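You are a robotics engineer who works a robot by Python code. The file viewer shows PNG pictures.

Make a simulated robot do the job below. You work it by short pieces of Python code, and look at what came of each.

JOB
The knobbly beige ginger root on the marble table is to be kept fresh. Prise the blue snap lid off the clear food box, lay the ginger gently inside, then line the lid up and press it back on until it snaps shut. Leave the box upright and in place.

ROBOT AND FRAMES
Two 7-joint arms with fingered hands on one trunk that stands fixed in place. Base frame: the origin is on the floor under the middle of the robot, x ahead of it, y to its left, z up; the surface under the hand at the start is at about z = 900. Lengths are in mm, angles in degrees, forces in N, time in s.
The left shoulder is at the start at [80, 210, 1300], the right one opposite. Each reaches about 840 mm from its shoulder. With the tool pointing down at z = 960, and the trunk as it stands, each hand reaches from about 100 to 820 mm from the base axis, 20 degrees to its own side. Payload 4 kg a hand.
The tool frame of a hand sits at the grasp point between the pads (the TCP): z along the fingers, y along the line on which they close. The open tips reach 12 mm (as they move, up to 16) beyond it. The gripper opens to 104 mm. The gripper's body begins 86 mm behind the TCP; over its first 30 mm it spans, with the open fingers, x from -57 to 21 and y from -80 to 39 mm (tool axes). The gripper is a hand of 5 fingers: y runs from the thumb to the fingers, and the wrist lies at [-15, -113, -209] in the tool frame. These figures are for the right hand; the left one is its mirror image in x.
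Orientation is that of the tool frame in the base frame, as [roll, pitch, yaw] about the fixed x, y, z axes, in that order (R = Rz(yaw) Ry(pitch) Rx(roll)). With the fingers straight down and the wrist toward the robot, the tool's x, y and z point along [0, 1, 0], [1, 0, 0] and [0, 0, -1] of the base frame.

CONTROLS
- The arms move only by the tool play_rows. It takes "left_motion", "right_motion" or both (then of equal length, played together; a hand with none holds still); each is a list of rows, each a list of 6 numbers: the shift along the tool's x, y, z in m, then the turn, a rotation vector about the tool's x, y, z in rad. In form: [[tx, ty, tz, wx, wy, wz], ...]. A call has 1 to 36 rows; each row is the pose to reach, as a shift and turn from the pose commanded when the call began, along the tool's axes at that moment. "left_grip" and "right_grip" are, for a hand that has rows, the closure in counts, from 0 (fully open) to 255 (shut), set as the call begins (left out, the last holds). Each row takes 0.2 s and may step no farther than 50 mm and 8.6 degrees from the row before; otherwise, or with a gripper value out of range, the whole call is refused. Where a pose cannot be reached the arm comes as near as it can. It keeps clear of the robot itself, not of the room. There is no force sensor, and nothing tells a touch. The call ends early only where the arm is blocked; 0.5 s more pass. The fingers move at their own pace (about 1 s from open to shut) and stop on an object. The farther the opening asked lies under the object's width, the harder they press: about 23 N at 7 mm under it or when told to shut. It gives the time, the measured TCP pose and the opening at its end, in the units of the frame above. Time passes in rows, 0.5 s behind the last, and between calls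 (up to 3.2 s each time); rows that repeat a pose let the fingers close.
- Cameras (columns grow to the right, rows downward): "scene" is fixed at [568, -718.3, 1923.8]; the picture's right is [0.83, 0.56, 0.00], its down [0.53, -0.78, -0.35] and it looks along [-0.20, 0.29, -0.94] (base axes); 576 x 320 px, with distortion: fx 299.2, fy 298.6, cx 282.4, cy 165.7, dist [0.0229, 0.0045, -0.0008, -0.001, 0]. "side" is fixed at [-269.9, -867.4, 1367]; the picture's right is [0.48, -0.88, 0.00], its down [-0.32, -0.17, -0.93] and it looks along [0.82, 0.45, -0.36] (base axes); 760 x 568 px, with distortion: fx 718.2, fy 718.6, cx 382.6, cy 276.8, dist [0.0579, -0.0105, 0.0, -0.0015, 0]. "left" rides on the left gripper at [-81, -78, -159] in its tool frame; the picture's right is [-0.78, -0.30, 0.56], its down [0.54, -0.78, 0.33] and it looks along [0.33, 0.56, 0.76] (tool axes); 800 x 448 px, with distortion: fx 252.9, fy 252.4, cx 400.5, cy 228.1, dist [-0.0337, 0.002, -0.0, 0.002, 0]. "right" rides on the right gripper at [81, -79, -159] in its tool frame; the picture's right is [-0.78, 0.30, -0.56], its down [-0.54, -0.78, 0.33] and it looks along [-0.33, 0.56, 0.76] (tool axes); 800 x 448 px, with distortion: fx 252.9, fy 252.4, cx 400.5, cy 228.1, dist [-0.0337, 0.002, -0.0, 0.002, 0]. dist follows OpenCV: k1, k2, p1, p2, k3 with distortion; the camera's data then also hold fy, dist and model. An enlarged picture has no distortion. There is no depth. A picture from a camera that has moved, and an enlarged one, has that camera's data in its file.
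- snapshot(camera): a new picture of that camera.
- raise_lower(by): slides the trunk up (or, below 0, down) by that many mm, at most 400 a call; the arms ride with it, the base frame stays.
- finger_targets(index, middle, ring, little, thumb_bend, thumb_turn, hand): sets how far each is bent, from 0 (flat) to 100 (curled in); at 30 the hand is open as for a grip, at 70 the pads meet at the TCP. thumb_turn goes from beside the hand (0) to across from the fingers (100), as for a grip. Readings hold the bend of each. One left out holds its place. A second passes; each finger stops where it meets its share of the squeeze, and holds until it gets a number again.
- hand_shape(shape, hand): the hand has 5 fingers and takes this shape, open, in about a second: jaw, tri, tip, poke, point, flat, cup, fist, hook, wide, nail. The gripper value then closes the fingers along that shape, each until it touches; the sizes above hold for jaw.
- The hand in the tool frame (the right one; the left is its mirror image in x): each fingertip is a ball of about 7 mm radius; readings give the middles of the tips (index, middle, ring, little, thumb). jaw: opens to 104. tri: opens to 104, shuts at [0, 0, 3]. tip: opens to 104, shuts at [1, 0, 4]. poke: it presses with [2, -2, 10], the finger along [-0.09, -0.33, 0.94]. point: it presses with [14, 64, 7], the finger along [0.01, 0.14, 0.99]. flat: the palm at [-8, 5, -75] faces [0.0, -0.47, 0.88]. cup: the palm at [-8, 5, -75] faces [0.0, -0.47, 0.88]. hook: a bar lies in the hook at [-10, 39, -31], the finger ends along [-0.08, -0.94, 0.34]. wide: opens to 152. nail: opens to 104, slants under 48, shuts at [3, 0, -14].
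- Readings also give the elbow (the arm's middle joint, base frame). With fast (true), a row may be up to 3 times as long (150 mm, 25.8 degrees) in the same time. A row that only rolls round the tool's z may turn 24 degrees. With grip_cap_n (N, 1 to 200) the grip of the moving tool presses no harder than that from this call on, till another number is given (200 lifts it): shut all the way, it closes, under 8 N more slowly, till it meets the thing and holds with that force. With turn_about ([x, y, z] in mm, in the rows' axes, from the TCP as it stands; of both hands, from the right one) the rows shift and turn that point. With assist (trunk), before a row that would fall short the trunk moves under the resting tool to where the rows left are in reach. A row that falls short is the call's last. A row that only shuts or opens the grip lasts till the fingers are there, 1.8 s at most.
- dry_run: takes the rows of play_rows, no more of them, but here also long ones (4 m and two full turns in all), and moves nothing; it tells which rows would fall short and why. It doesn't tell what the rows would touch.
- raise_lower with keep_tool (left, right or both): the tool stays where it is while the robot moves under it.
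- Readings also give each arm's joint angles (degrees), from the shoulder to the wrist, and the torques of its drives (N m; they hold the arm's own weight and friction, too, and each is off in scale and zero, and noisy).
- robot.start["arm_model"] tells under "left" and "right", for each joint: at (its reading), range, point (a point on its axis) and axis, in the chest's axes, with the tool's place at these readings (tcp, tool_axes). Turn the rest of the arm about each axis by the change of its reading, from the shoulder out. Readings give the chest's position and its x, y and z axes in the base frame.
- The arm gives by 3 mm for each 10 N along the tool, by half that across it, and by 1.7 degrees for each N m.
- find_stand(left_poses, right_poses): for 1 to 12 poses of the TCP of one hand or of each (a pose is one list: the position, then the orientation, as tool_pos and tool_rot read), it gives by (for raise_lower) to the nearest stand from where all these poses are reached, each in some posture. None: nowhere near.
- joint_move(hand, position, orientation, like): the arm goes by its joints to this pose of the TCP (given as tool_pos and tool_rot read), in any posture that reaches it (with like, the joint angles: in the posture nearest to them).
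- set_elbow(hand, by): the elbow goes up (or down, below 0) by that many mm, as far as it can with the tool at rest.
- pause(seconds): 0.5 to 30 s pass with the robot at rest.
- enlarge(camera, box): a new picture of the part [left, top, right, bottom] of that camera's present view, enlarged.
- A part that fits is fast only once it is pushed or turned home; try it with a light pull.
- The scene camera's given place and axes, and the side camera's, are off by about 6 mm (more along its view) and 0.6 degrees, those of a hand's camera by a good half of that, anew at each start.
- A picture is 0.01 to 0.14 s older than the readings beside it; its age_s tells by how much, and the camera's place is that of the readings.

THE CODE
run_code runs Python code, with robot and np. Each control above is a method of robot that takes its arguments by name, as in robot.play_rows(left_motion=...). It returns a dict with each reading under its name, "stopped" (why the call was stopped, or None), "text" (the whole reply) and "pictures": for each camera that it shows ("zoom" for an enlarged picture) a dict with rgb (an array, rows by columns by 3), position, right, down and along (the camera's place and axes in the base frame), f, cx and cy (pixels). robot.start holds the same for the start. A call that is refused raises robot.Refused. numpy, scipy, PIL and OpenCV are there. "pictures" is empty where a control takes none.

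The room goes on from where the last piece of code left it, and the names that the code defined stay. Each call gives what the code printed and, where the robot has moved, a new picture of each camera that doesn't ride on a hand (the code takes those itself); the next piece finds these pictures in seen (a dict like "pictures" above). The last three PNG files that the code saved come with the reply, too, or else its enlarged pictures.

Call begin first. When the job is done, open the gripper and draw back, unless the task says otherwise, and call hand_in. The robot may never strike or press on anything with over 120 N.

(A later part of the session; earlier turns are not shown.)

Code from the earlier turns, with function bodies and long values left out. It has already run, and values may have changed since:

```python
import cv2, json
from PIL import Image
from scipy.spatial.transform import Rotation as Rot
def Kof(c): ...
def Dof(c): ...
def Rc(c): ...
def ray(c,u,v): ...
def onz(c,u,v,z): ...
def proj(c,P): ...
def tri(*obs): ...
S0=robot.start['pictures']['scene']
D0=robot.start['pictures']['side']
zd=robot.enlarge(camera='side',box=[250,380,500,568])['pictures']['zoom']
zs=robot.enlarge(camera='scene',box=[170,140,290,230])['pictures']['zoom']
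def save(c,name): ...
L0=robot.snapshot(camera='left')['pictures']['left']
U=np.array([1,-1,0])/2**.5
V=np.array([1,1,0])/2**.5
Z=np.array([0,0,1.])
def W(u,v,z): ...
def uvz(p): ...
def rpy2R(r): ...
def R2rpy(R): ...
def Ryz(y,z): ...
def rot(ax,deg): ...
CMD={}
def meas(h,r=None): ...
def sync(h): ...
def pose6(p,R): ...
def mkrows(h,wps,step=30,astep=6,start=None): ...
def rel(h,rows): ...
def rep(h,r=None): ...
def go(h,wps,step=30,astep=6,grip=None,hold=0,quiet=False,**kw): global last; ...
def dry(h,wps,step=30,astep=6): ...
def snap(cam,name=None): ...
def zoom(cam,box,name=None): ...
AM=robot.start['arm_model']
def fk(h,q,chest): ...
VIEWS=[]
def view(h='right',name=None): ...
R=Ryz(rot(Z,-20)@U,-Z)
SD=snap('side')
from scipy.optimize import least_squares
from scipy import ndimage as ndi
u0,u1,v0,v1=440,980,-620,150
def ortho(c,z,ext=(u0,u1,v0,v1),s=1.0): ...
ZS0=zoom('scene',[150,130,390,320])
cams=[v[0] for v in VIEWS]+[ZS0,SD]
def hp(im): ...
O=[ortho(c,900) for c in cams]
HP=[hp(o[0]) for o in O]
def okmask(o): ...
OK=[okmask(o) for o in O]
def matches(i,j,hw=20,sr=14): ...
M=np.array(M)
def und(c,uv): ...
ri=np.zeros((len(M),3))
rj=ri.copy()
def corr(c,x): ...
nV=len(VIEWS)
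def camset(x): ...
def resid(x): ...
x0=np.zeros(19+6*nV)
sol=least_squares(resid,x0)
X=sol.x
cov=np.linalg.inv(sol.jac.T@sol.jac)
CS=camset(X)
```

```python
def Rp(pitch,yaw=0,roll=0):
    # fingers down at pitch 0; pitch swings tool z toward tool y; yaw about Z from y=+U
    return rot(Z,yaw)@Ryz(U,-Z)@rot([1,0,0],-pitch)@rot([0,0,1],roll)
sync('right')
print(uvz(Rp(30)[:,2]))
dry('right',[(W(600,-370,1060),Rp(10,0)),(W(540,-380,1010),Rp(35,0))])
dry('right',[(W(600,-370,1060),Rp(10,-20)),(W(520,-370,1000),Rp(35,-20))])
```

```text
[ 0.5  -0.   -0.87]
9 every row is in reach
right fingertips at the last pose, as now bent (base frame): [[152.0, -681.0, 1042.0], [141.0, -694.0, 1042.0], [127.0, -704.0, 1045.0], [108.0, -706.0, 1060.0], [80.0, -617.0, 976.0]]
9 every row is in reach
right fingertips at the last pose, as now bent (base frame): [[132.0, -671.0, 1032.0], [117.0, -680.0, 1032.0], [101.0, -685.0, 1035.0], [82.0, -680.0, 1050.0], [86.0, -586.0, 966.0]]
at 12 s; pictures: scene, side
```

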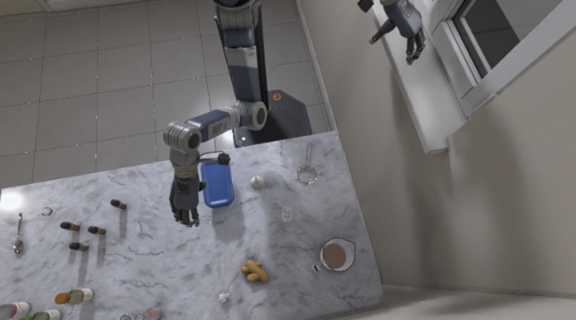

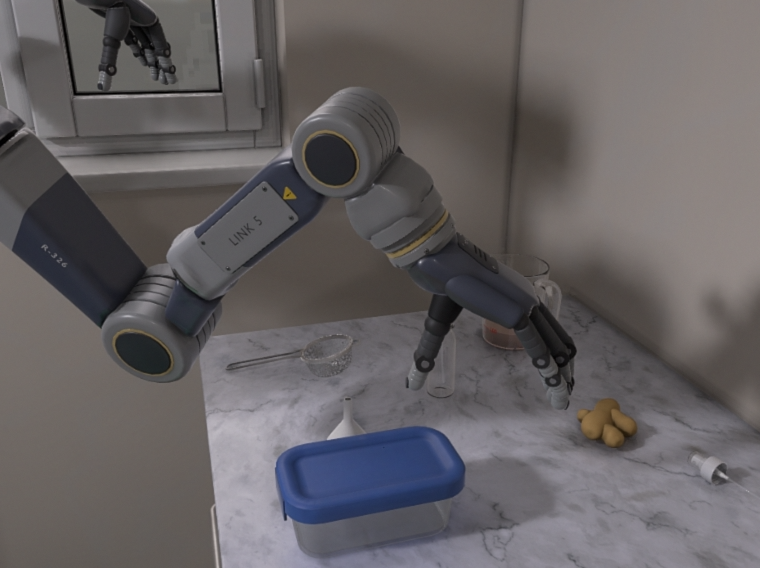

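```python
go('right',[(W(600,-370,1060),Rp(10,0)),(W(540,-380,1010),Rp(35,0))]); view(name='a.png')
c=VIEWS[-1][0]; pp=proj(c,W(572,-265,950))[0]; print(pp)
ZA=zoom('right',[pp[0]-110,pp[1]-75,pp[0]+110,pp[1]+75],'b.png')
```

```text
right t 14.2 uvz [ 541.57 -379.93 1013.4 ] err [1.57 0.07 3.4 ] aerr [ 0.1 -0.2  0.1] w 104.0 stop None
   q [70.1, 19.5, 53.7, 95.6, 54.4, -87.8, -71.5] elb [ 290.34 -118.23 1013.1 ] tau [-0.18, 6.49, -0.34, 5.28, 0.92, 0.6, 0.02] chest z 1300.4
[235.37 234.83]
at 14 s; pictures: scene, side, a.png, b.png
```

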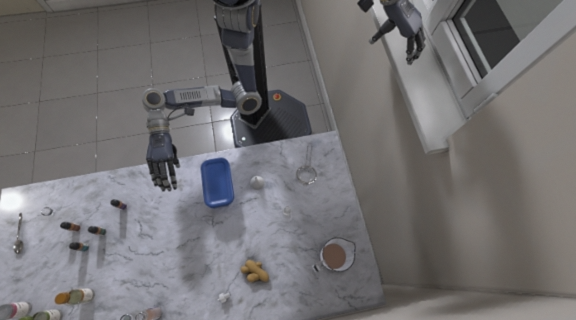

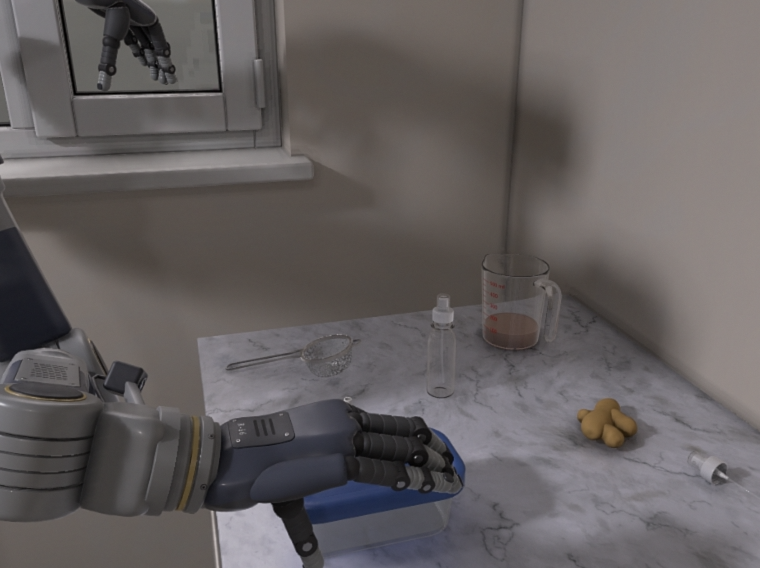

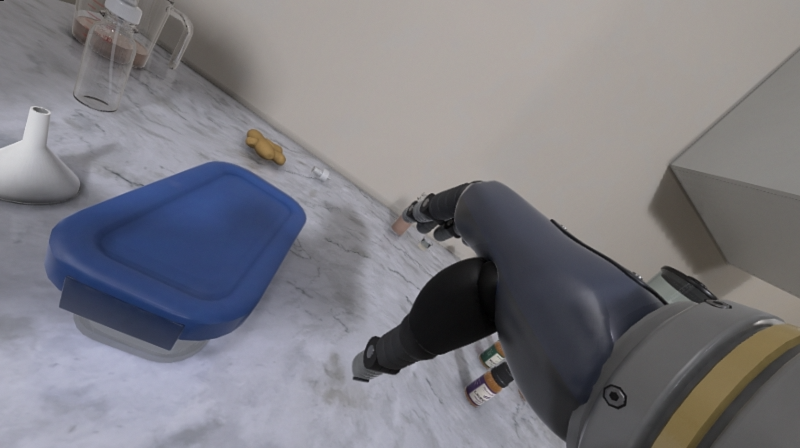

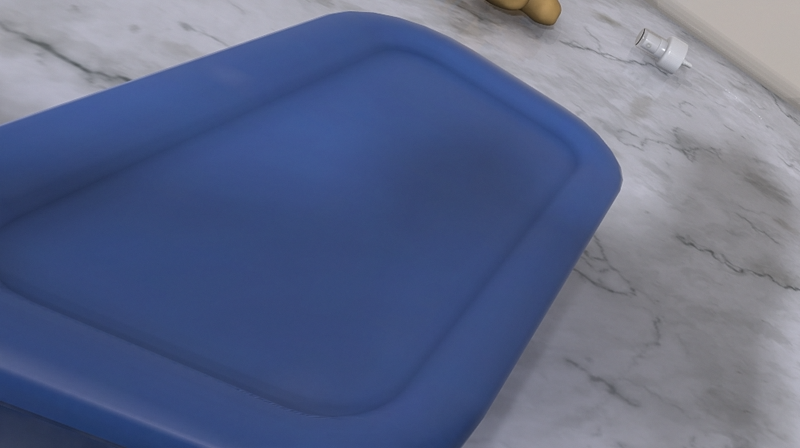

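```python
def bundle():
    global cams,O,HP,OK,M,ri,rj,nV,X,CS
    nV=len(VIEWS); cams=[v[0] for v in VIEWS]+[ZS0,SD]
    O=[ortho(c,900) for c in cams]; HP=[hp(o[0]) for o in O]; OK=[okmask(o) for o in O]
    M=[]
    for i in range(len(cams)):
        for j in range(i+1,len(cams)): M+=matches(i,j)
    M=np.array(M); ri=np.zeros((len(M),3));rj=ri.copy()
    for k,c in enumerate(cams):
        s=M[:,0]==k
        if s.any(): ri[s]=und(c,M[s,2:4])
        s=M[:,1]==k
        if s.any(): rj[s]=und(c,M[s,4:6])
    x0=np.zeros(19+6*nV);x0[0]=900
    sol=least_squares(resid,x0); X=sol.x
    print('z',X[0],'hand',X[1:7],'scene',X[7:13],'side',X[13:19]); print(X[19:].reshape(-1,6))
    cov=np.linalg.inv(sol.jac.T@sol.jac); print(np.sqrt(np.diag(cov))[:19],[int(((M[:,0]==k)|(M[:,1]==k)).sum()) for k in range(len(cams))])
    CS=camset(X)
bundle()
def fixcam(c,kind):
    if kind=='right': return corr(c,X[1:7])
    if kind=='scene': return corr(c,X[7:13])
    if kind=='side': return corr(c,X[13:19])
    return c
def bluemask(c):
    im=np.asarray(c['rgb']).astype(float); s=(im[...,2]-im[...,0])/(im.sum(2)/3+10)
    m=(s>0.42)&(im[...,2]>45)
    lab,n=ndi.label(ndi.binary_opening(m,iterations=1)); 
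    k=np.argmax(ndi.sum(m,lab,range(1,n+1)))+1
    return ndi.binary_fill_holes(lab==k)
def rrect(L,Wd,r,n=8):
    pts=[]
    for sx,sy,a0 in ((1,1,0),(-1,1,90),(-1,-1,180),(1,-1,270)):
        for a in np.radians(np.linspace(a0,a0+90,n)):
            pts.append((sx*(L/2-r)+r*np.cos(a),sy*(Wd/2-r)+r*np.sin(a)))
    return np.array(pts)
Image.fromarray(np.vstack([np.hstack([ (bluemask(CS[k])[...,None]*0.5+0.5)*CS[k]['rgb'] for k in ks]) for ks in ((0,3),(4,6))]).astype(np.uint8)).save('m.png')
```

```text
z 901.4187746176664 hand [ 1.03 -3.2   8.4  -0.38  0.09 -0.28] scene [ 3.76 -1.43  3.91  0.12  0.04  0.14] side [-0.14 -3.4   3.1  -0.03  0.25 -0.05]
[[ 0.58  0.74 -0.28 -0.08  0.04  0.04]
 [-0.19 -0.42  0.86  0.05 -0.01 -0.04]
 [ 0.11  0.18  0.42 -0.02  0.08 -0.06]
 [ 0.21 -0.03 -0.51 -0.03 -0.08  0.08]
 [-0.18  0.4  -0.05 -0.03  0.01  0.04]
 [-0.74 -0.61 -0.17 -0.01 -0.05 -0.04]
 [ 0.24 -0.34 -0.03  0.07  0.03 -0.07]]
[1.09 0.82 0.6  0.98 0.09 0.08 0.1  1.91 2.05 2.92 0.11 0.11 0.13 1.87 1.4  2.01 0.06 0.14 0.06] [1311, 1591, 1468, 1100, 1609, 1385, 1146, 1767, 659]
at 14 s; pictures: m.png
```

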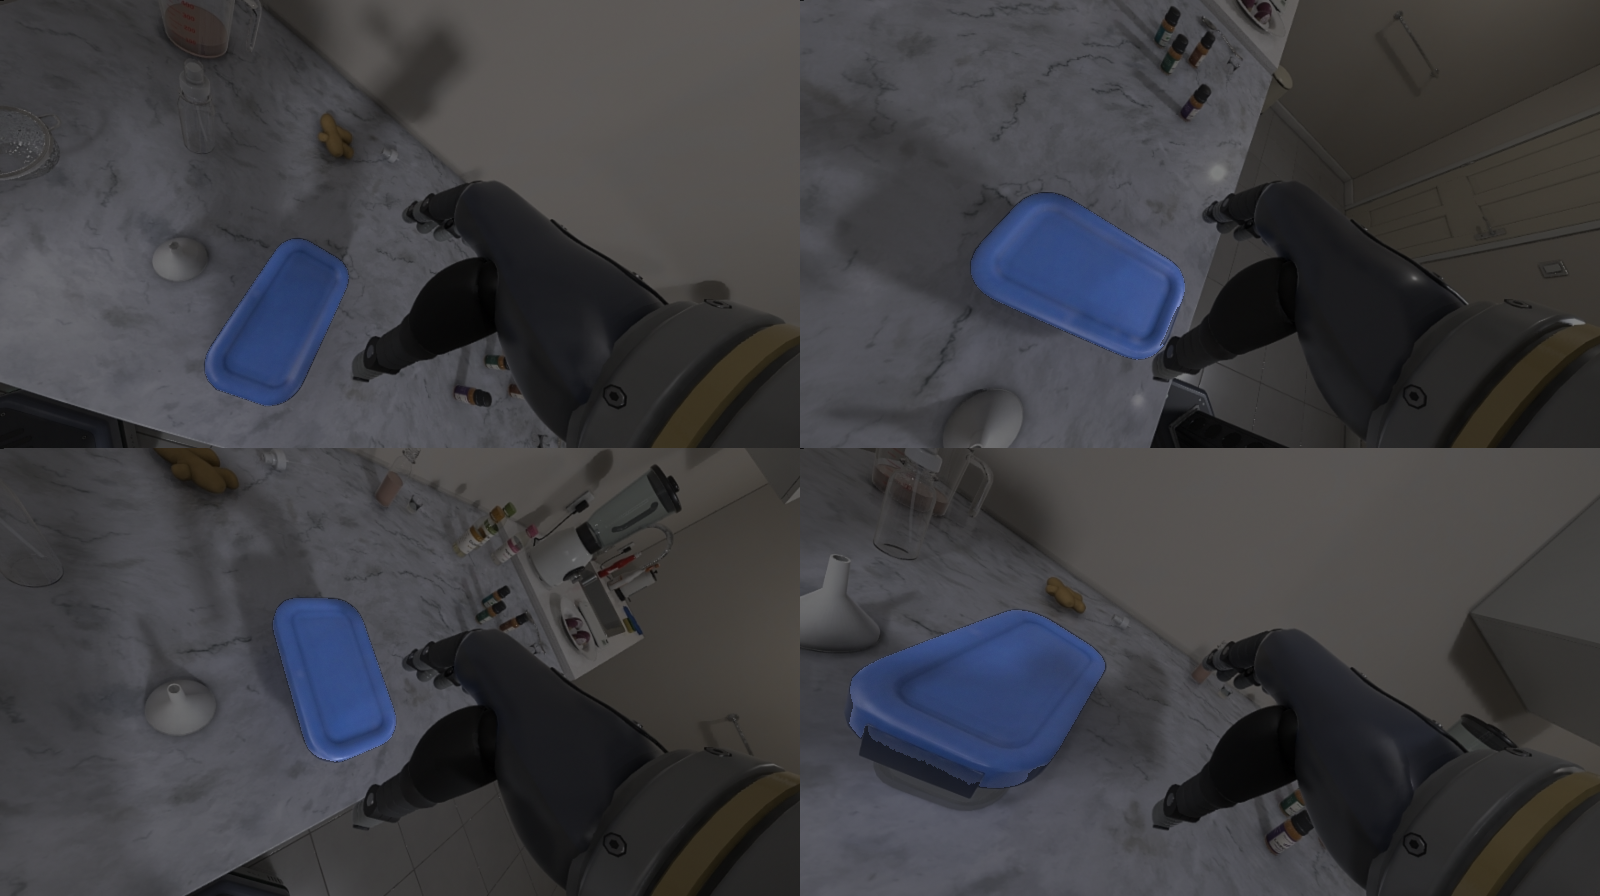

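```python
def contour(c,thr=0.36):
    im=np.asarray(c['rgb']).astype(np.float32); s=(im[...,2]-im[...,0])/(im.sum(2)/3+10)
    k=3; s=cv2.resize(s,None,fx=k,fy=k,interpolation=cv2.INTER_LINEAR); b=cv2.resize(im[...,2],None,fx=k,fy=k)
    m=ndi.binary_opening((s>thr)&(b>45),iterations=3); lab,n=ndi.label(m); kk=np.argmax(ndi.sum(m,lab,range(1,n+1)))+1
    m=ndi.binary_fill_holes(lab==kk).astype(np.uint8)
    cs,_=cv2.findContours(m,cv2.RETR_EXTERNAL,cv2.CHAIN_APPROX_NONE); p=max(cs,key=len)[:,0].astype(float)
    p=(p+.5)/k-.5; H,Wd=c['rgb'].shape[:2]; p=p[(p[:,0]>2)&(p[:,0]<Wd-3)&(p[:,1]>2)&(p[:,1]<H-3)]
    return p[::max(1,len(p)//150)]
def lidpts(g):
    L,Wd,r,h1,h2,d=g
    rings=[(0,-h1-h2),(0,-h2),(d*.3,-h2*.3),(d,0)]
    return np.vstack([np.c_[rrect(L-2*i,Wd-2*i,max(r-i,1)),np.full(32,z)] for i,z in rings])
B0=np.array([U,V,Z]).T
def place(pts,ps):
    R=B0@Rot.from_euler('xyz',ps[3:6],degrees=True).as_matrix(); return pts@R.T+W(*ps[:3])
def sil_res(c,cont_n,P):
    q=(P-c['position'])@Rc(c); q=(q[:,:2]/q[:,2:]).astype(np.float64)
    from scipy.spatial import ConvexHull
    eq=ConvexHull(q).equations
    dist=np.linalg.norm(P.mean(0)-c['position'])
    return (cont_n[:,:2]@eq[:,:2].T+eq[:,2]).max(1)*dist
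zd_=fixcam(zd,'side'); zs_=fixcam(zs,'scene')
fitc=[CS[k] for k in (0,1,2,3,4,6)]+[zd_,zs_]
conts=[und(c,contour(c)) for c in fitc]
def f(x):
    P=place(lidpts(x[4:]),[x[0],x[1],x[2],0,0,x[3]])
    return np.concatenate([sil_res(c,k,P) for c,k in zip(fitc,conts)])
s=least_squares(f,[572,-265,970,0,172,98,25,14,5,6],loss='cauchy',f_scale=0.5); print(s.x, np.median(np.abs(s.fun)))
LG=s.x[4:]; LP0=np.array([s.x[0],s.x[1],s.x[2],0,0,s.x[3]])
def overlay(c,P,col=(255,255,0),im=None,k=1):
    im=np.ascontiguousarray(c['rgb']).copy() if im is None else im
    for p in proj(c,P): cv2.circle(im,(int(round(p[0])),int(round(p[1]))),1,col,-1)
    return im
P=place(lidpts(LG),LP0)
Image.fromarray(overlay(zd_,P)).save('a.png'); Image.fromarray(overlay(CS[6],P)).save('b.png')
print('tab corners', uvz(tri((CS[6],180,326),(zd_,103,366))[0]), uvz(tri((CS[6],169,350),(zd_,108,425))[0]), uvz(tri((CS[6],66,280),(zd_,77,266))[0]))
print('box bottom',[uvz(onz(zd_,*p,901)) for p in [(215,537),(560,469),(150,505),(598,440)]])
print('funnel',uvz(tri((CS[6],39,109),(zd_,297,60),(zs_,379,134))[0]))
```

```text
[ 570.12 -259.85  967.5     0.03  168.41   96.48   29.38   14.48    1.02    0.95] 0.23371570681124226
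tab corners [ 486.42 -283.3   962.07] [ 486.6  -284.09  941.65] [ 485.68 -236.01  962.82]
box bottom [array([ 515.49, -292.23,  901.  ]), array([ 623.54, -293.32,  901.  ]), array([ 499.4 , -273.68,  901.  ]), array([ 639.53, -284.28,  901.  ])]
funnel [ 580.71 -129.59  959.71]
at 14 s; pictures: a.png, b.png
```

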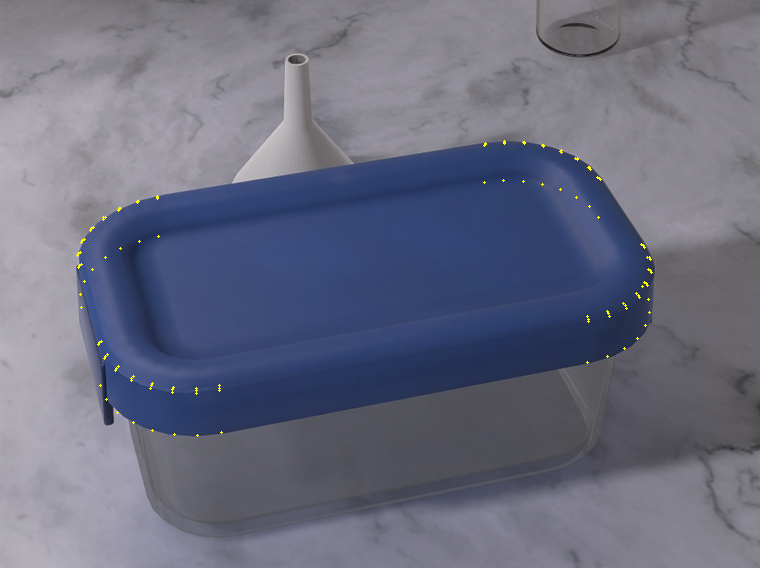

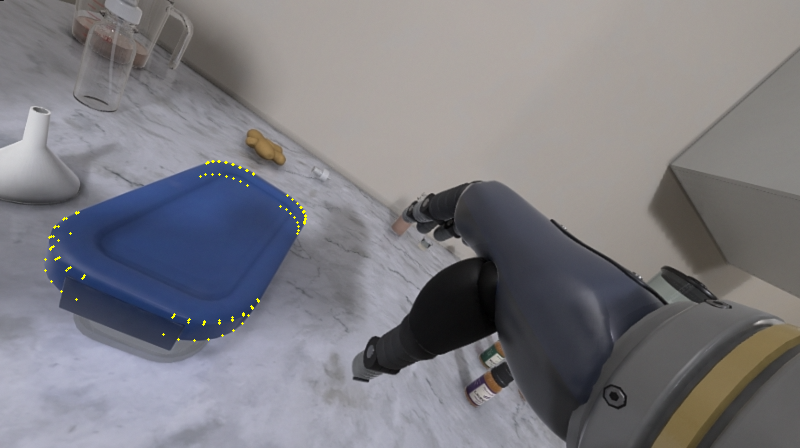

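```python
sync('right')
RG=Ryz(-V,-Z)
wps=[(W(560,-350,1050),Rp(15,-15)),(W(575,-260,1030),RG)]
dry('right',wps+[(W(575,-260,955),RG)])
go('right',wps)
last=robot.hand_shape(shape='wide',hand='right'); print(last['right_fingertips'],last['right_width'],last['right_bend'])
```

```text
21 every row is in reach
right fingertips at the last pose, as now bent (base frame): [[185.0, -634.0, 950.0], [172.0, -623.0, 949.0], [160.0, -611.0, 953.0], [151.0, -599.0, 972.0], [263.0, -548.0, 951.0]]
right t 18.2 uvz [ 574.81 -257.88 1026.9 ] err [-0.19  2.12 -3.1 ] aerr [-0.5  0.1 -0.6] w 104.0 stop None
   q [28.6, 35.0, 33.2, 98.4, -57.5, -105.2, 48.9] elb [ 355.04  -36.84 1046.6 ] tau [-0.46, 7.78, -1.51, 4.38, -0.56, 0.68, 0.04] chest z 1300.3
[[6.4, 81.4, -13.7], [-11.6, 81.0, -11.9], [-28.1, 78.8, -13.0], [-44.1, 73.6, -31.6], [1.8, -83.6, -13.9]] 150.3 [14.0, 17.0, 16.0, 7.0, 0.0, 100.0]
at 19 s; pictures: scene, side
```

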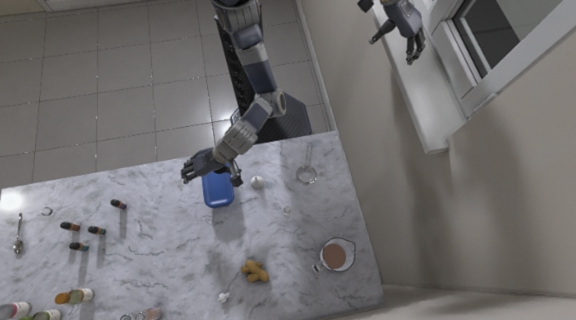

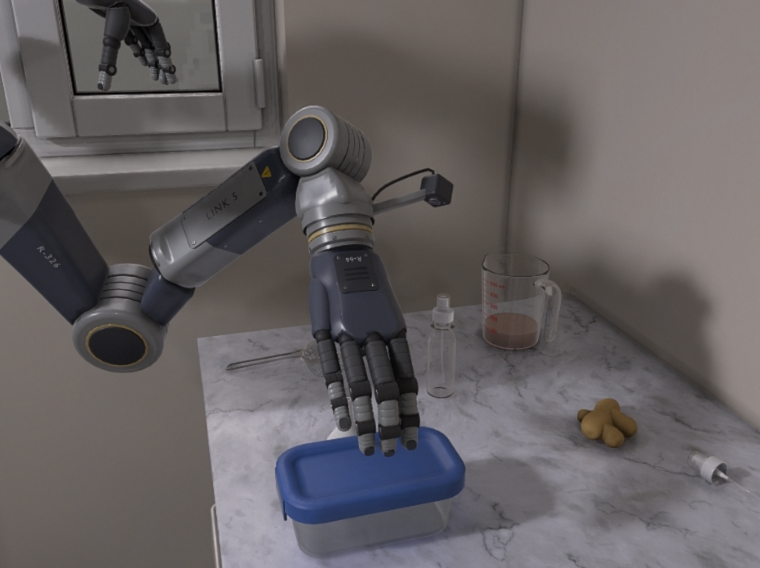

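```python
def grip(h,g,n=1,**kw):
    global last
    a={h+'_motion':[[0,0,0,0,0,0]]*n,h+'_grip':int(g)}; a.update(kw)
    last=robot.play_rows(**a); print(h,'grip',g,'w',last[h+'_width'],'tips',last[h+'_fingertips'],'bend',last[h+'_bend'],last['stopped']); return last
def to(h,p,R,**kw):
    sync(h); return go(h,(np.array(p,float),R),**kw)
to('right',W(575,-260,1015),RG)
for g in (95,75,45): grip('right',g)
```

```text
right t 19.8 uvz [ 573.53 -262.41 1016.7 ] err [-1.47 -2.41  1.7 ] aerr [0.2 0.1 0.2] w 151.0 stop None
   q [28.7, 33.4, 34.2, 98.2, -55.5, -103.7, 49.3] elb [ 344.93  -39.74 1041.2 ] tau [-1.03, 7.01, -1.16, 4.87, -0.47, 0.68, 0.04] chest z 1300.3
right grip 95 w 95.7 tips [[6.3, 55.1, 4.7], [-10.7, 55.9, 3.6], [-26.9, 54.7, 0.3], [-42.9, 54.0, -18.2], [0.3, -56.8, 2.6]] bend [33.0, 33.0, 33.0, 34.0, 33.0, 98.0] None
right grip 75 w 102.0 tips [[5.4, 60.2, 1.9], [-11.3, 61.3, 2.5], [-28.2, 61.2, -1.4], [-43.2, 59.3, -20.2], [0.1, -60.7, 1.0]] bend [30.0, 29.0, 29.0, 29.0, 0.0, 98.0] None
right grip 45 w 125.8 tips [[6.1, 69.1, -4.2], [-10.9, 69.7, -2.3], [-28.3, 70.0, -6.3], [-42.9, 64.3, -23.7], [-0.3, -71.1, -4.9]] bend [24.0, 24.0, 23.0, 20.0, 0.0, 100.0] None
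at 28 s; pictures: scene, side
```

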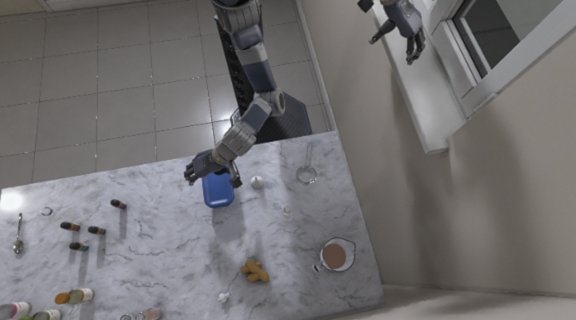

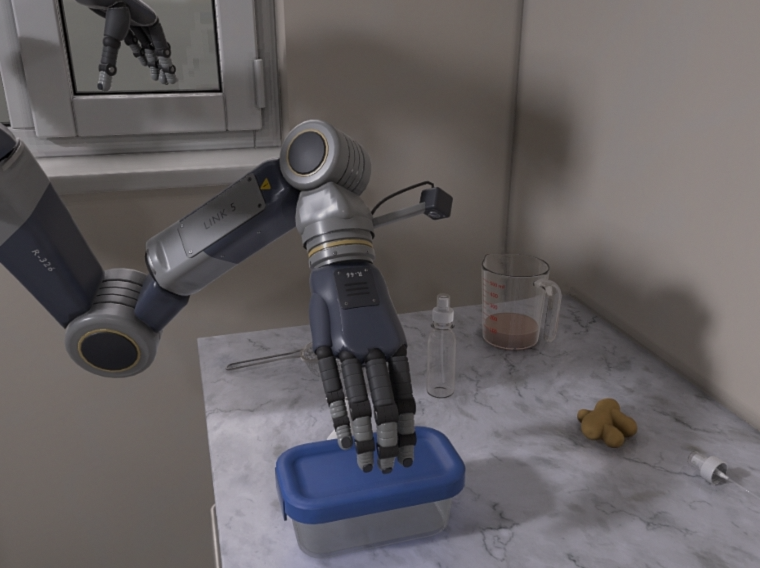

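```python
to('right',W(575,-260,985),RG,step=15)
to('right',W(575,-260,961),RG,step=10)
zoom('side',[250,380,500,568],'a.png'); snap('right','b.png')
```

```text
right t 28.6 uvz [ 574.81 -259.15  984.2 ] err [-0.19  0.85 -0.8 ] aerr [0.2 0.1 0.2] w 125.8 stop None
   q [27.2, 29.4, 35.4, 96.1, -52.9, -100.5, 54.2] elb [ 327.53  -40.45 1031.5 ] tau [-0.35, 7.27, -1.07, 4.77, -0.53, 0.65, -0.02] chest z 1300.3
right t 29.6 uvz [ 577.21 -259.86  961.3 ] err [2.21 0.14 0.3 ] aerr [-0.3  0.3 -0.3] w 125.8 stop None
   q [26.7, 27.3, 36.1, 93.6, -51.9, -97.8, 57.9] elb [ 319.05  -42.43 1026.9 ] tau [0.11, 6.17, -0.74, 5.22, -0.56, 0.67, -0.01] chest z 1300.3
at 30 s; pictures: scene, side, a.png, b.png
```

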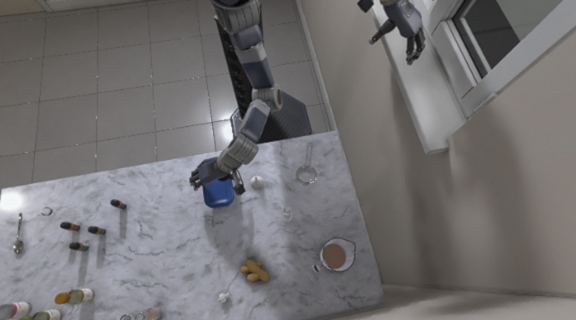

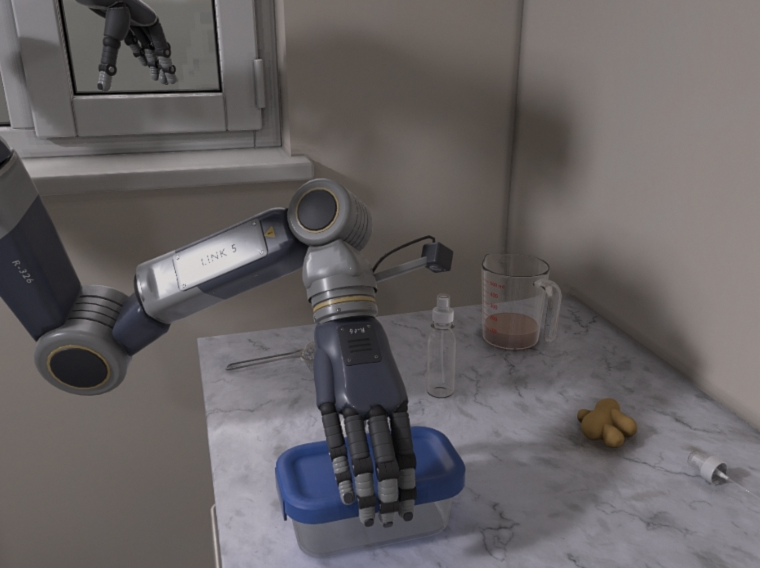

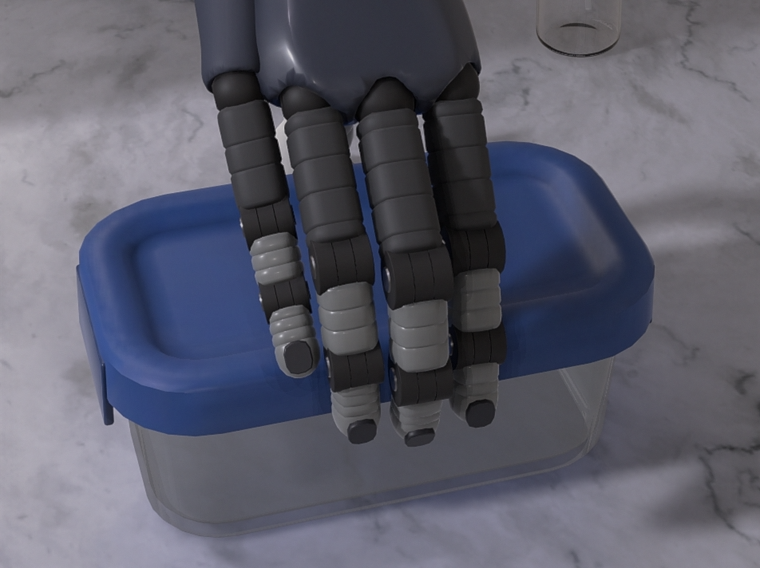

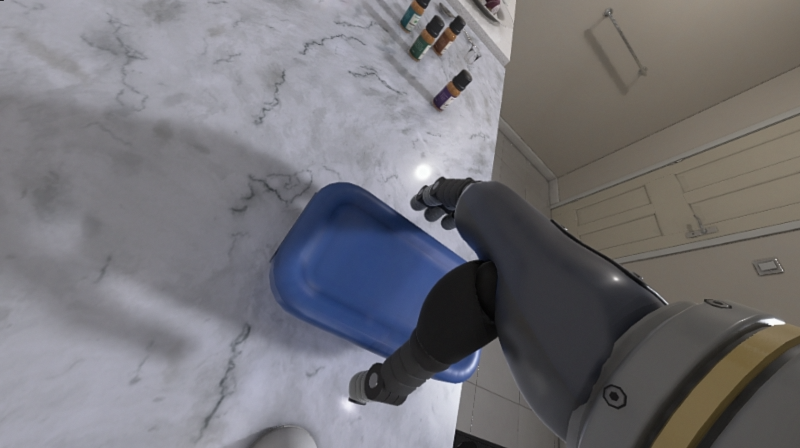

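```python
grip('right',80); grip('right',118,n=3); rep('right')
A=zoom('side',[250,380,500,568],'a.png'); 
p,R=CMD['right']; go('right',(p+Z*6,R),step=2); print(last['right_fingertips'])
B=zoom('side',[250,380,500,568],'b.png'); snap('right','c.png')
```

```text
right grip 80 w 94.2 tips [[5.6, 57.0, 4.0], [-10.7, 57.8, 4.5], [-26.9, 54.9, 0.4], [-41.4, 51.8, -15.7], [0.1, -56.7, 1.4]] bend [33.0, 31.0, 33.0, 36.0, 35.0, 97.0] None
right grip 118 w 93.7 tips [[5.9, 55.1, 3.0], [-10.9, 54.0, 4.3], [-28.0, 53.8, 0.2], [-43.1, 47.8, -13.3], [-0.5, -55.2, 2.6]] bend [34.0, 34.0, 34.0, 39.0, 34.0, 98.0] None
right t 31.9 uvz [ 575.09 -260.57  961.  ] err [ 0.09 -0.57  0.  ] aerr [-0.1  0.2 -0.3] w 93.7 stop None
   q [26.8, 27.4, 36.1, 93.7, -51.7, -97.9, 57.5] elb [ 318.83  -41.93 1023.1 ] tau [-0.07, 6.2, -0.51, 4.51, -0.58, 0.64, 0.07] chest z 1299.6
right t 33.0 uvz [ 575.87 -262.62  966.2 ] err [ 0.87 -2.62 -0.8 ] aerr [-0.4 -0.2 -0.4] w 93.7 stop None
   q [26.8, 27.6, 36.0, 94.5, -52.0, -98.2, 57.2] elb [ 320.81  -40.66 1028.2 ] tau [-0.33, 6.78, -1.03, 5.24, -0.65, 0.77, 0.07] chest z 1300.4
[[5.9, 55.1, 3.0], [-10.9, 54.0, 4.3], [-28.0, 53.8, 0.2], [-43.1, 47.8, -13.3], [1.7, -55.2, 3.0]]
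at 33 s; pictures: scene, side, a.png, b.png, c.png
```

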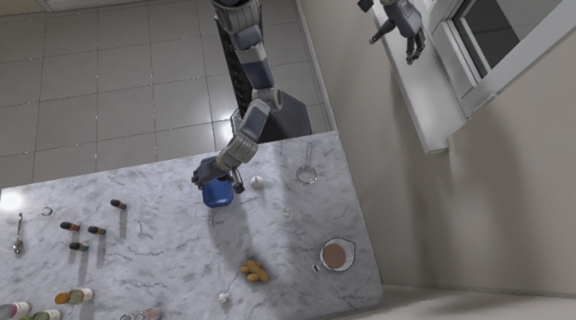

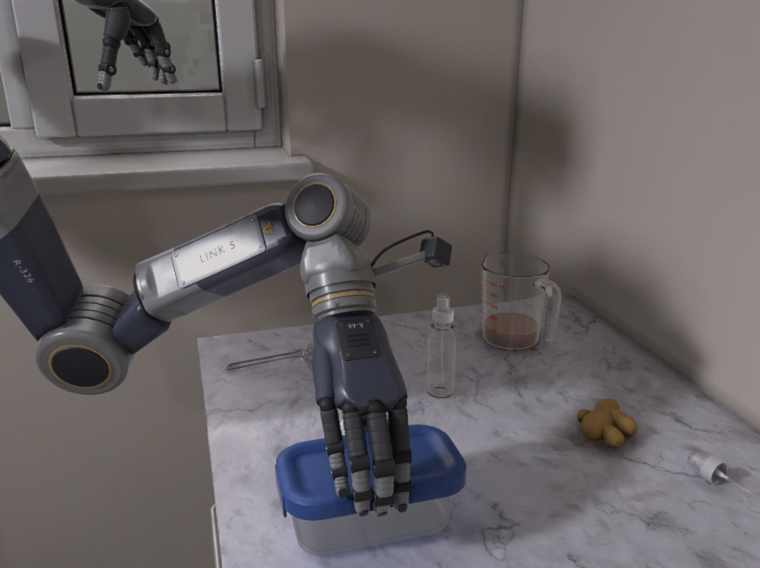

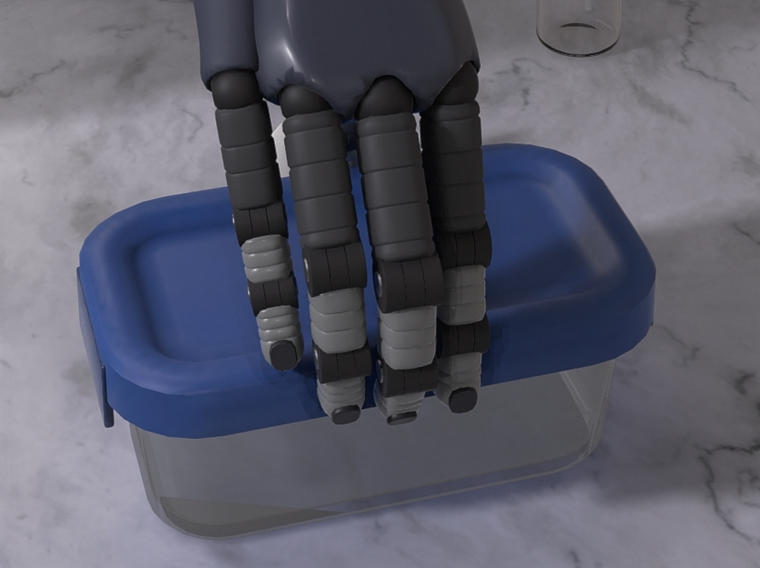

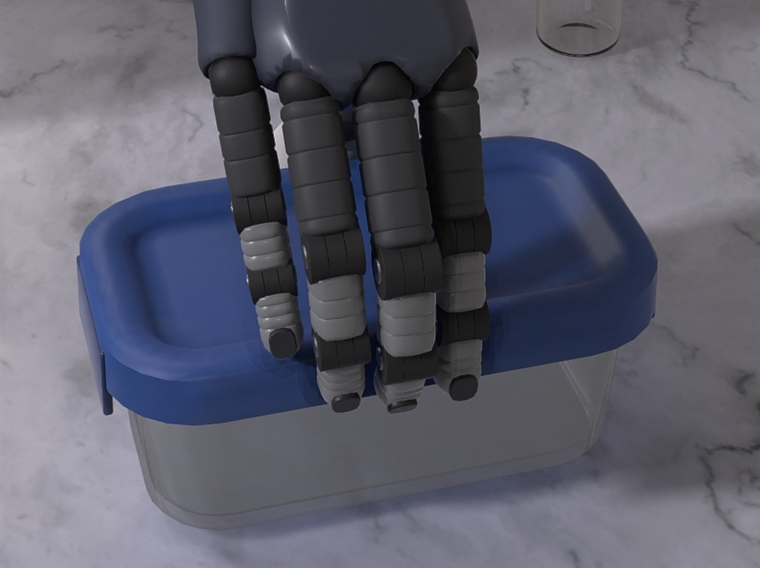

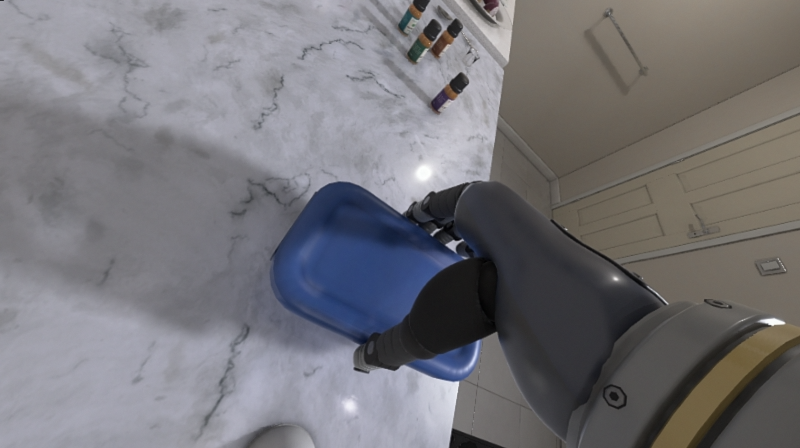

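```python
p,R=CMD['right']; go('right',(p-Z*6,R),step=2)
grip('right',45)
go('right',(CMD['right'][0]+Z*70,R),step=15)
def lidfit(cs,x0,mode='flat',thr=0.36,pr=True):
    ks=[und(c,contour(c,thr)) for c in cs]
    x0=np.array(x0,float); idx=[0,1,5] if mode=='flat' else list(range(6))
    def f(x):
        ps=x0.copy(); ps[idx]=x
        P=place(lidpts(LG),ps); return np.concatenate([sil_res(c,k,P) for c,k in zip(cs,ks)])
    s=least_squares(f,x0[idx],loss='cauchy',f_scale=0.5); ps=x0.copy(); ps[idx]=s.x
    if pr: print('lid',ps,'med',np.median(np.abs(s.fun)))
    return ps
def zside(name=None,box=[250,380,500,568]): return fixcam(zoom('side',box,name),'side')
def zscene(name=None,box=[170,140,290,230]): return fixcam(zoom('scene',box,name),'scene')
def rcam(name=None): return fixcam(snap('right',name),'right')
LP=lidfit([zside(),rcam()],LP0)
# wall, sill and table edge
S0f=fixcam(S0,'scene'); D0f=fixcam(D0,'side')
print('sill',uvz(tri((S0f,425.5,153),(D0f,313,163))[0]))
print('sill L',[uvz(onz(L0,*p,1110)) for p in [(470,125),(420,300),(372,440),(392,140),(330,300),(430,135)]])
print('wall base',[uvz(onz(L0,*p,0)) for p in [(558,200),(500,400)]])
print('table edge',[uvz(onz(S0f,*p,901)) for p in [(338,131),(230,150),(0,190),(382,290)]])
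print('bottle',uvz([470.8,-545.8,1030]),'strainer',[uvz(onz(S0f,*p,901)) for p in [(307,175),(310,146)]])
```

```text
right t 33.9 uvz [ 575.8  -261.84  962.3 ] err [ 0.8  -1.84  1.3 ] aerr [-0.3 -0.3 -0.3] w 93.6 stop None
   q [26.6, 27.0, 36.1, 94.1, -51.7, -97.7, 58.0] elb [ 315.16  -44.34 1026.1 ] tau [-1.07, 5.58, -0.01, 4.36, -0.15, -0.2, -0.14] chest z 1300.5
right grip 45 w 125.5 tips [[6.2, 70.1, -3.7], [-10.5, 70.5, -2.1], [-27.5, 69.8, -6.0], [-42.7, 66.5, -26.0], [0.4, -69.2, -3.8]] bend [24.0, 24.0, 23.0, 17.0, 0.0, 100.0] None
right t 36.9 uvz [ 574.24 -259.72 1031.3 ] err [-0.76  0.28  0.3 ] aerr [-0.3 -0.2 -0.4] w 125.8 stop None
   q [28.9, 35.2, 33.2, 98.7, -57.4, -105.2, 48.3] elb [ 355.96  -38.75 1045.2 ] tau [-0.97, 7.17, -1.36, 4.82, -0.5, 0.61, -0.03] chest z 1300.4
lid [ 569.71 -260.02  967.5     0.      0.      0.  ] med 0.17398197767129642
sill [ 649.3   375.56 1110.56]
sill L [array([ 637.85,  385.36, 1110.  ]), array([ 362.88,  370.79, 1110.  ]), array([ 178.18,  371.28, 1110.  ]), array([ 619.37,  541.49, 1110.  ]), array([ 301.23,  539.83, 1110.  ]), array([ 624.46,  455.16, 1110.  ])]
wall base [array([1009.83,  420.06,   -0.  ]), array([-24.64, 434.99,   0.  ])]
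table edge [array([435.69, 205.38, 901.  ]), array([ 435.08, -207.72,  901.  ]), array([  435.22, -1001.34,   901.  ]), array([1002.54,  197.34,  901.  ])]
bottle [ 718.84  -53.03 1030.  ] strainer [array([585.58,  50.87, 901.  ]), array([476.12,  87.04, 901.  ])]
at 37 s; pictures: scene, side, 080_zoom.png
```

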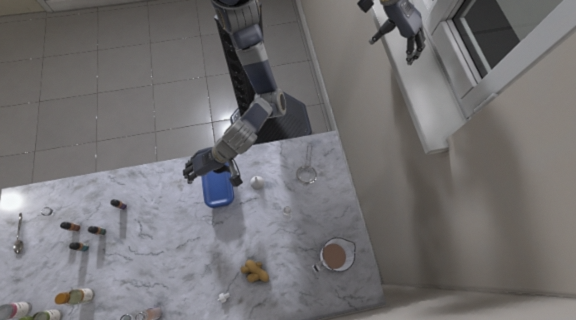

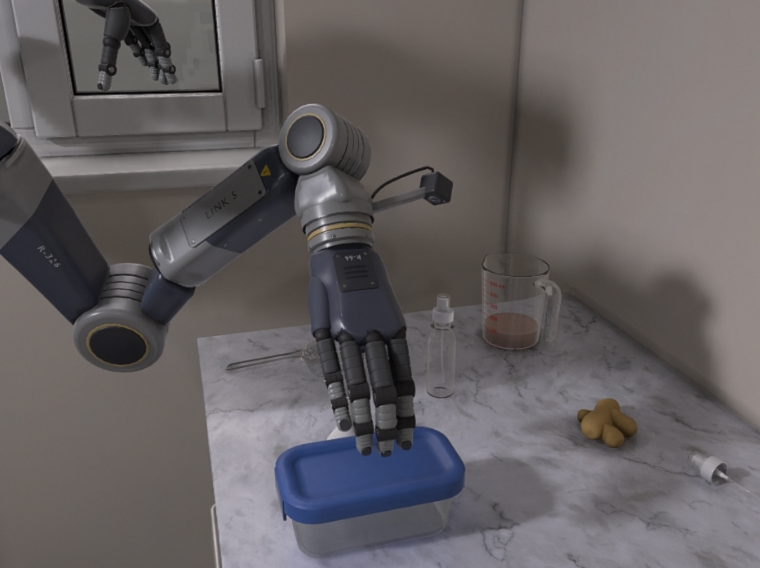

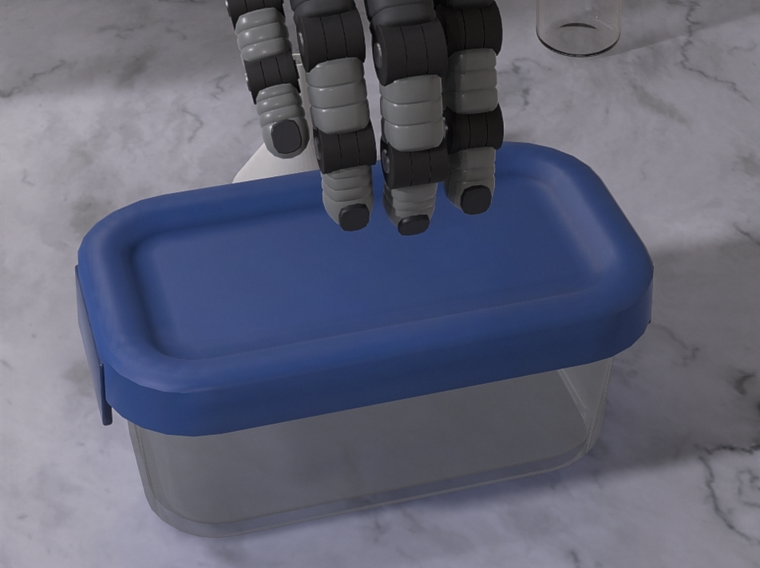

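```python
import warnings; warnings.filterwarnings('ignore')
def ik(h,p,R,cz,q0,w=0.02,extra=None):
    rg=np.array(AM[h]['range']); ch=np.array([3.5,-1.8,cz]); q0=np.clip(np.array(q0,float),rg[:,0]+1,rg[:,1]-1)
    def f(q):
        pts,t,Rr=fk(h,q,ch); e=np.r_[t-p,Rot.from_matrix(Rr@R.T).as_rotvec()*300,(q-q0)*w]
        return e if extra is None else np.r_[e,extra(q,pts)]
    s=least_squares(f,q0,bounds=(rg[:,0],rg[:,1]),max_nfev=60); return s.x,np.linalg.norm(s.fun[:6])
def Rl(yaw,pitch,ys=-1,roll=0):
    z=rot(Z,yaw)@(U*np.cos(np.radians(pitch))-Z*np.sin(np.radians(pitch)))
    return Ryz(rot(Z,yaw)@V*ys,z)@rot([0,0,1],roll)
import time; t0=time.time()
for uu,vv,zz in ((525,-260,925),(535,-260,925),(525,-235,925),(520,-260,960)):
  print('TCP',uu,vv,zz)
  for yaw in (0,-10,-20,-30,-40):
    print(yaw,[ (pt,robot.find_stand(left_poses=[pose6(W(uu,vv,zz),Rl(yaw,pt))]).get('by')) for pt in (3,12,22,32)])
print(time.time()-t0)
```

```text
TCP 525 -260 925
0 [(3, None), (12, None), (22, None), (32, None)]
-10 [(3, -400.0), (12, None), (22, None), (32, None)]
-20 [(3, -400.0), (12, -400.0), (22, -200.0), (32, None)]
-30 [(3, -400.0), (12, None), (22, None), (32, None)]
-40 [(3, None), (12, None), (22, None), (32, None)]
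TCP 535 -260 925
0 [(3, None), (12, None), (22, None), (32, None)]
-10 [(3, None), (12, None), (22, None), (32, None)]
-20 [(3, -400.0), (12, -400.0), (22, None), (32, None)]
-30 [(3, None), (12, None), (22, None), (32, None)]
-40 [(3, None), (12, None), (22, None), (32, None)]
TCP 525 -235 925
0 [(3, None), (12, None), (22, None), (32, None)]
-10 [(3, -400.0), (12, -500.0), (22, -400.0), (32, None)]
-20 [(3, -400.0), (12, -400.0), (22, -400.0), (32, None)]
-30 [(3, -400.0), (12, -400.0), (22, None), (32, None)]
-40 [(3, None), (12, None), (22, None), (32, None)]
TCP 520 -260 960
0 [(3, None), (12, None), (22, None), (32, None)]
-10 [(3, None), (12, None), (22, -300.0), (32, None)]
-20 [(3, -300.0), (12, -300.0), (22, -200.0), (32, None)]
-30 [(3, -300.0), (12, -300.0), (22, None), (32, None)]
-40 [(3, None), (12, None), (22, None), (32, None)]
15.260412454605103
at 37 s; pictures: scene, side
```

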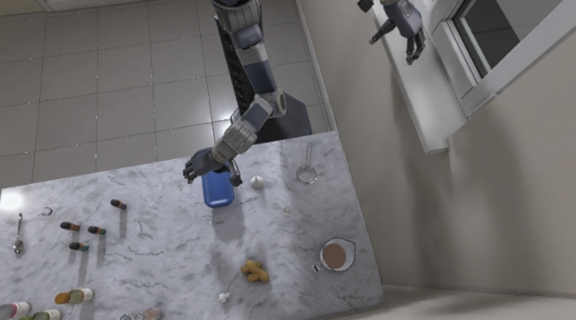

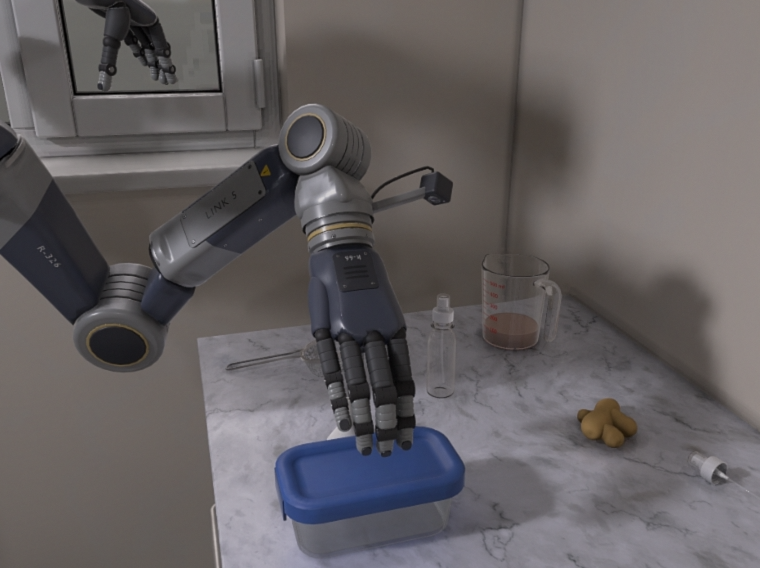

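```python
rng=np.random.default_rng(0)
def sols(h,p,R,cz,n=14):
    rg=np.array(AM[h]['range']); out=[]
    for i in range(n):
        q,e=ik(h,p,R,cz,rng.uniform(rg[:,0],rg[:,1]),w=0.003)
        if e<1: out.append(q)
    return out
pts,_,_=fk('left',[0,90,0,2,0,0,0],np.array([3.5,-1.8,1300])); print(pts, np.linalg.norm(pts[5]-pts[1]))
for yaw,pt,cz in ((0,10,1100),(-10,10,1100),(-20,20,1100)):
    print(yaw,pt,cz)
    for q in sols('left',W(525,-260,925),Rl(yaw,pt),cz):
        pts,_,_=fk('left',q,np.array([3.5,-1.8,cz])); print('  ',q.round(0),'elb xyz',pts[3].round(0),'wrist xyz',pts[5].round(0),'uvz',uvz(pts[5]).round(0))
print(robot.find_stand(left_poses=[pose6(W(525,-260,925),Rl(0,10))])['text'])
```

```text
[[  80.3   210.4  1369.9 ]
 [  80.5   210.3  1299.9 ]
 [ 170.46  210.22 1300.12]
 [ 380.51  210.18 1280.59]
 [ 475.71  210.24 1304.11]
 [ 679.59  210.21 1311.78]
 [ 749.57  210.23 1314.36]] 599.2112729075145
0 10 1100
   [  84.  -61. -147.   37.   -1.  -13. -112.] elb xyz [ 45. -43. 942.] wrist xyz [ 124. -331.  976.] uvz [ 322. -146.  976.]
   [  81.  -64. -135.   37.    4.  -13. -128.] elb xyz [ 27. -47. 954.] wrist xyz [ 124. -331.  976.] uvz [ 322. -146.  976.]
   [  80.  -65. -127.   37.    7.  -13. -138.] elb xyz [ 17. -50. 963.] wrist xyz [ 124. -331.  976.] uvz [ 322. -146.  976.]
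   [-104.   74.   82.   37. -164.   15.    4.] elb xyz [  -9.  -64. 1014.] wrist xyz [ 124. -331.  976.] uvz [ 322. -147.  976.]
   [-104.   80.  102.   37. -162.   17.  -19.] elb xyz [ -10.  -73. 1054.] wrist xyz [ 124. -331.  976.] uvz [ 322. -147.  976.]
   [-80.  59. -18.  37. -16. -15. -52.] elb xyz [131. -34. 932.] wrist xyz [ 124. -331.  976.] uvz [ 322. -147.  976.]
   [-67.  71. -75.  37. -16. -20.   2.] elb xyz [ 208.  -43. 1000.] wrist xyz [ 124. -331.  976.] uvz [ 322. -147.  976.]
   [ -70.   87. -125.   37.   -6.  -24.   45.] elb xyz [ 198.  -67. 1099.] wrist xyz [ 124. -331.  976.] uvz [ 322. -146.  976.]
   [-104.   74.   82.   37. -164.   15.    4.] elb xyz [  -9.  -64. 1014.] wrist xyz [ 124. -331.  976.] uvz [ 322. -147.  976.]
-10 10 1100
   [ -75.   59.  -19.   38.   40.  -15. -108.] elb xyz [151. -27. 929.] wrist xyz [ 164. -323.  976.] uvz [ 344. -113.  976.]
   [  82.  -66. -122.   38. -156.   27.   20.] elb xyz [ 28. -55. 968.] wrist xyz [ 164. -323.  976.] uvz [ 344. -113.  976.]
   [ -66.   64.  -50.   38. -150.    9.  109.] elb xyz [201. -26. 957.] wrist xyz [ 164. -323.  976.] uvz [ 344. -113.  976.]
   [ -86.   59.   16.   38. -144.   21.   46.] elb xyz [ 91. -36. 927.] wrist xyz [ 164. -323.  976.] uvz [ 344. -113.  976.]
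   [  83.  -66. -123.   38. -156.   27.   20.] elb xyz [ 29. -54. 967.] wrist xyz [ 164. -323.  976.] uvz [ 344. -113.  976.]
-20 20 1100
   [ -79.   65.   10.   32. -137.   37.   48.] elb xyz [126. -50. 956.] wrist xyz [ 209. -334. 1011.] uvz [ 384.  -88. 1011.]
   [-62.  75. -69.  32. -73.  18.  59.] elb xyz [ 234.  -34. 1015.] wrist xyz [ 209. -334. 1011.] uvz [ 384.  -88. 1011.]
   [ -91.   87.  114.   32.  -26.  -41. -172.] elb xyz [  55.  -89. 1093.] wrist xyz [ 209. -334. 1011.] uvz [ 384.  -88. 1011.]
   [ -63.   89. -121.   32.   29.   12.    7.] elb xyz [ 232.  -49. 1105.] wrist xyz [ 209. -334. 1011.] uvz [ 384.  -88. 1011.]
   [-85.  94. 147.  32. 130.  35.  -4.] elb xyz [  93.  -88. 1139.] wrist xyz [ 209. -334. 1011.] uvz [ 384.  -88. 1011.]
   [-61.  81. -91.  32. -40.  13.  46.] elb xyz [ 244.  -38. 1053.] wrist xyz [ 209. -334. 1011.] uvz [ 384.  -88. 1011.]
   [-86.  94. 146.  32. 131.  35.  -4.] elb xyz [  92.  -88. 1138.] wrist xyz [ 209. -334. 1011.] uvz [ 384.  -88. 1011.]
   [-62.  73. -62.  32. -82.  20.  60.] elb xyz [ 227.  -34. 1003.] wrist xyz [ 209. -334. 1011.] uvz [ 384.  -88. 1011.]
by: None
at 37 s; pictures: scene, side
```

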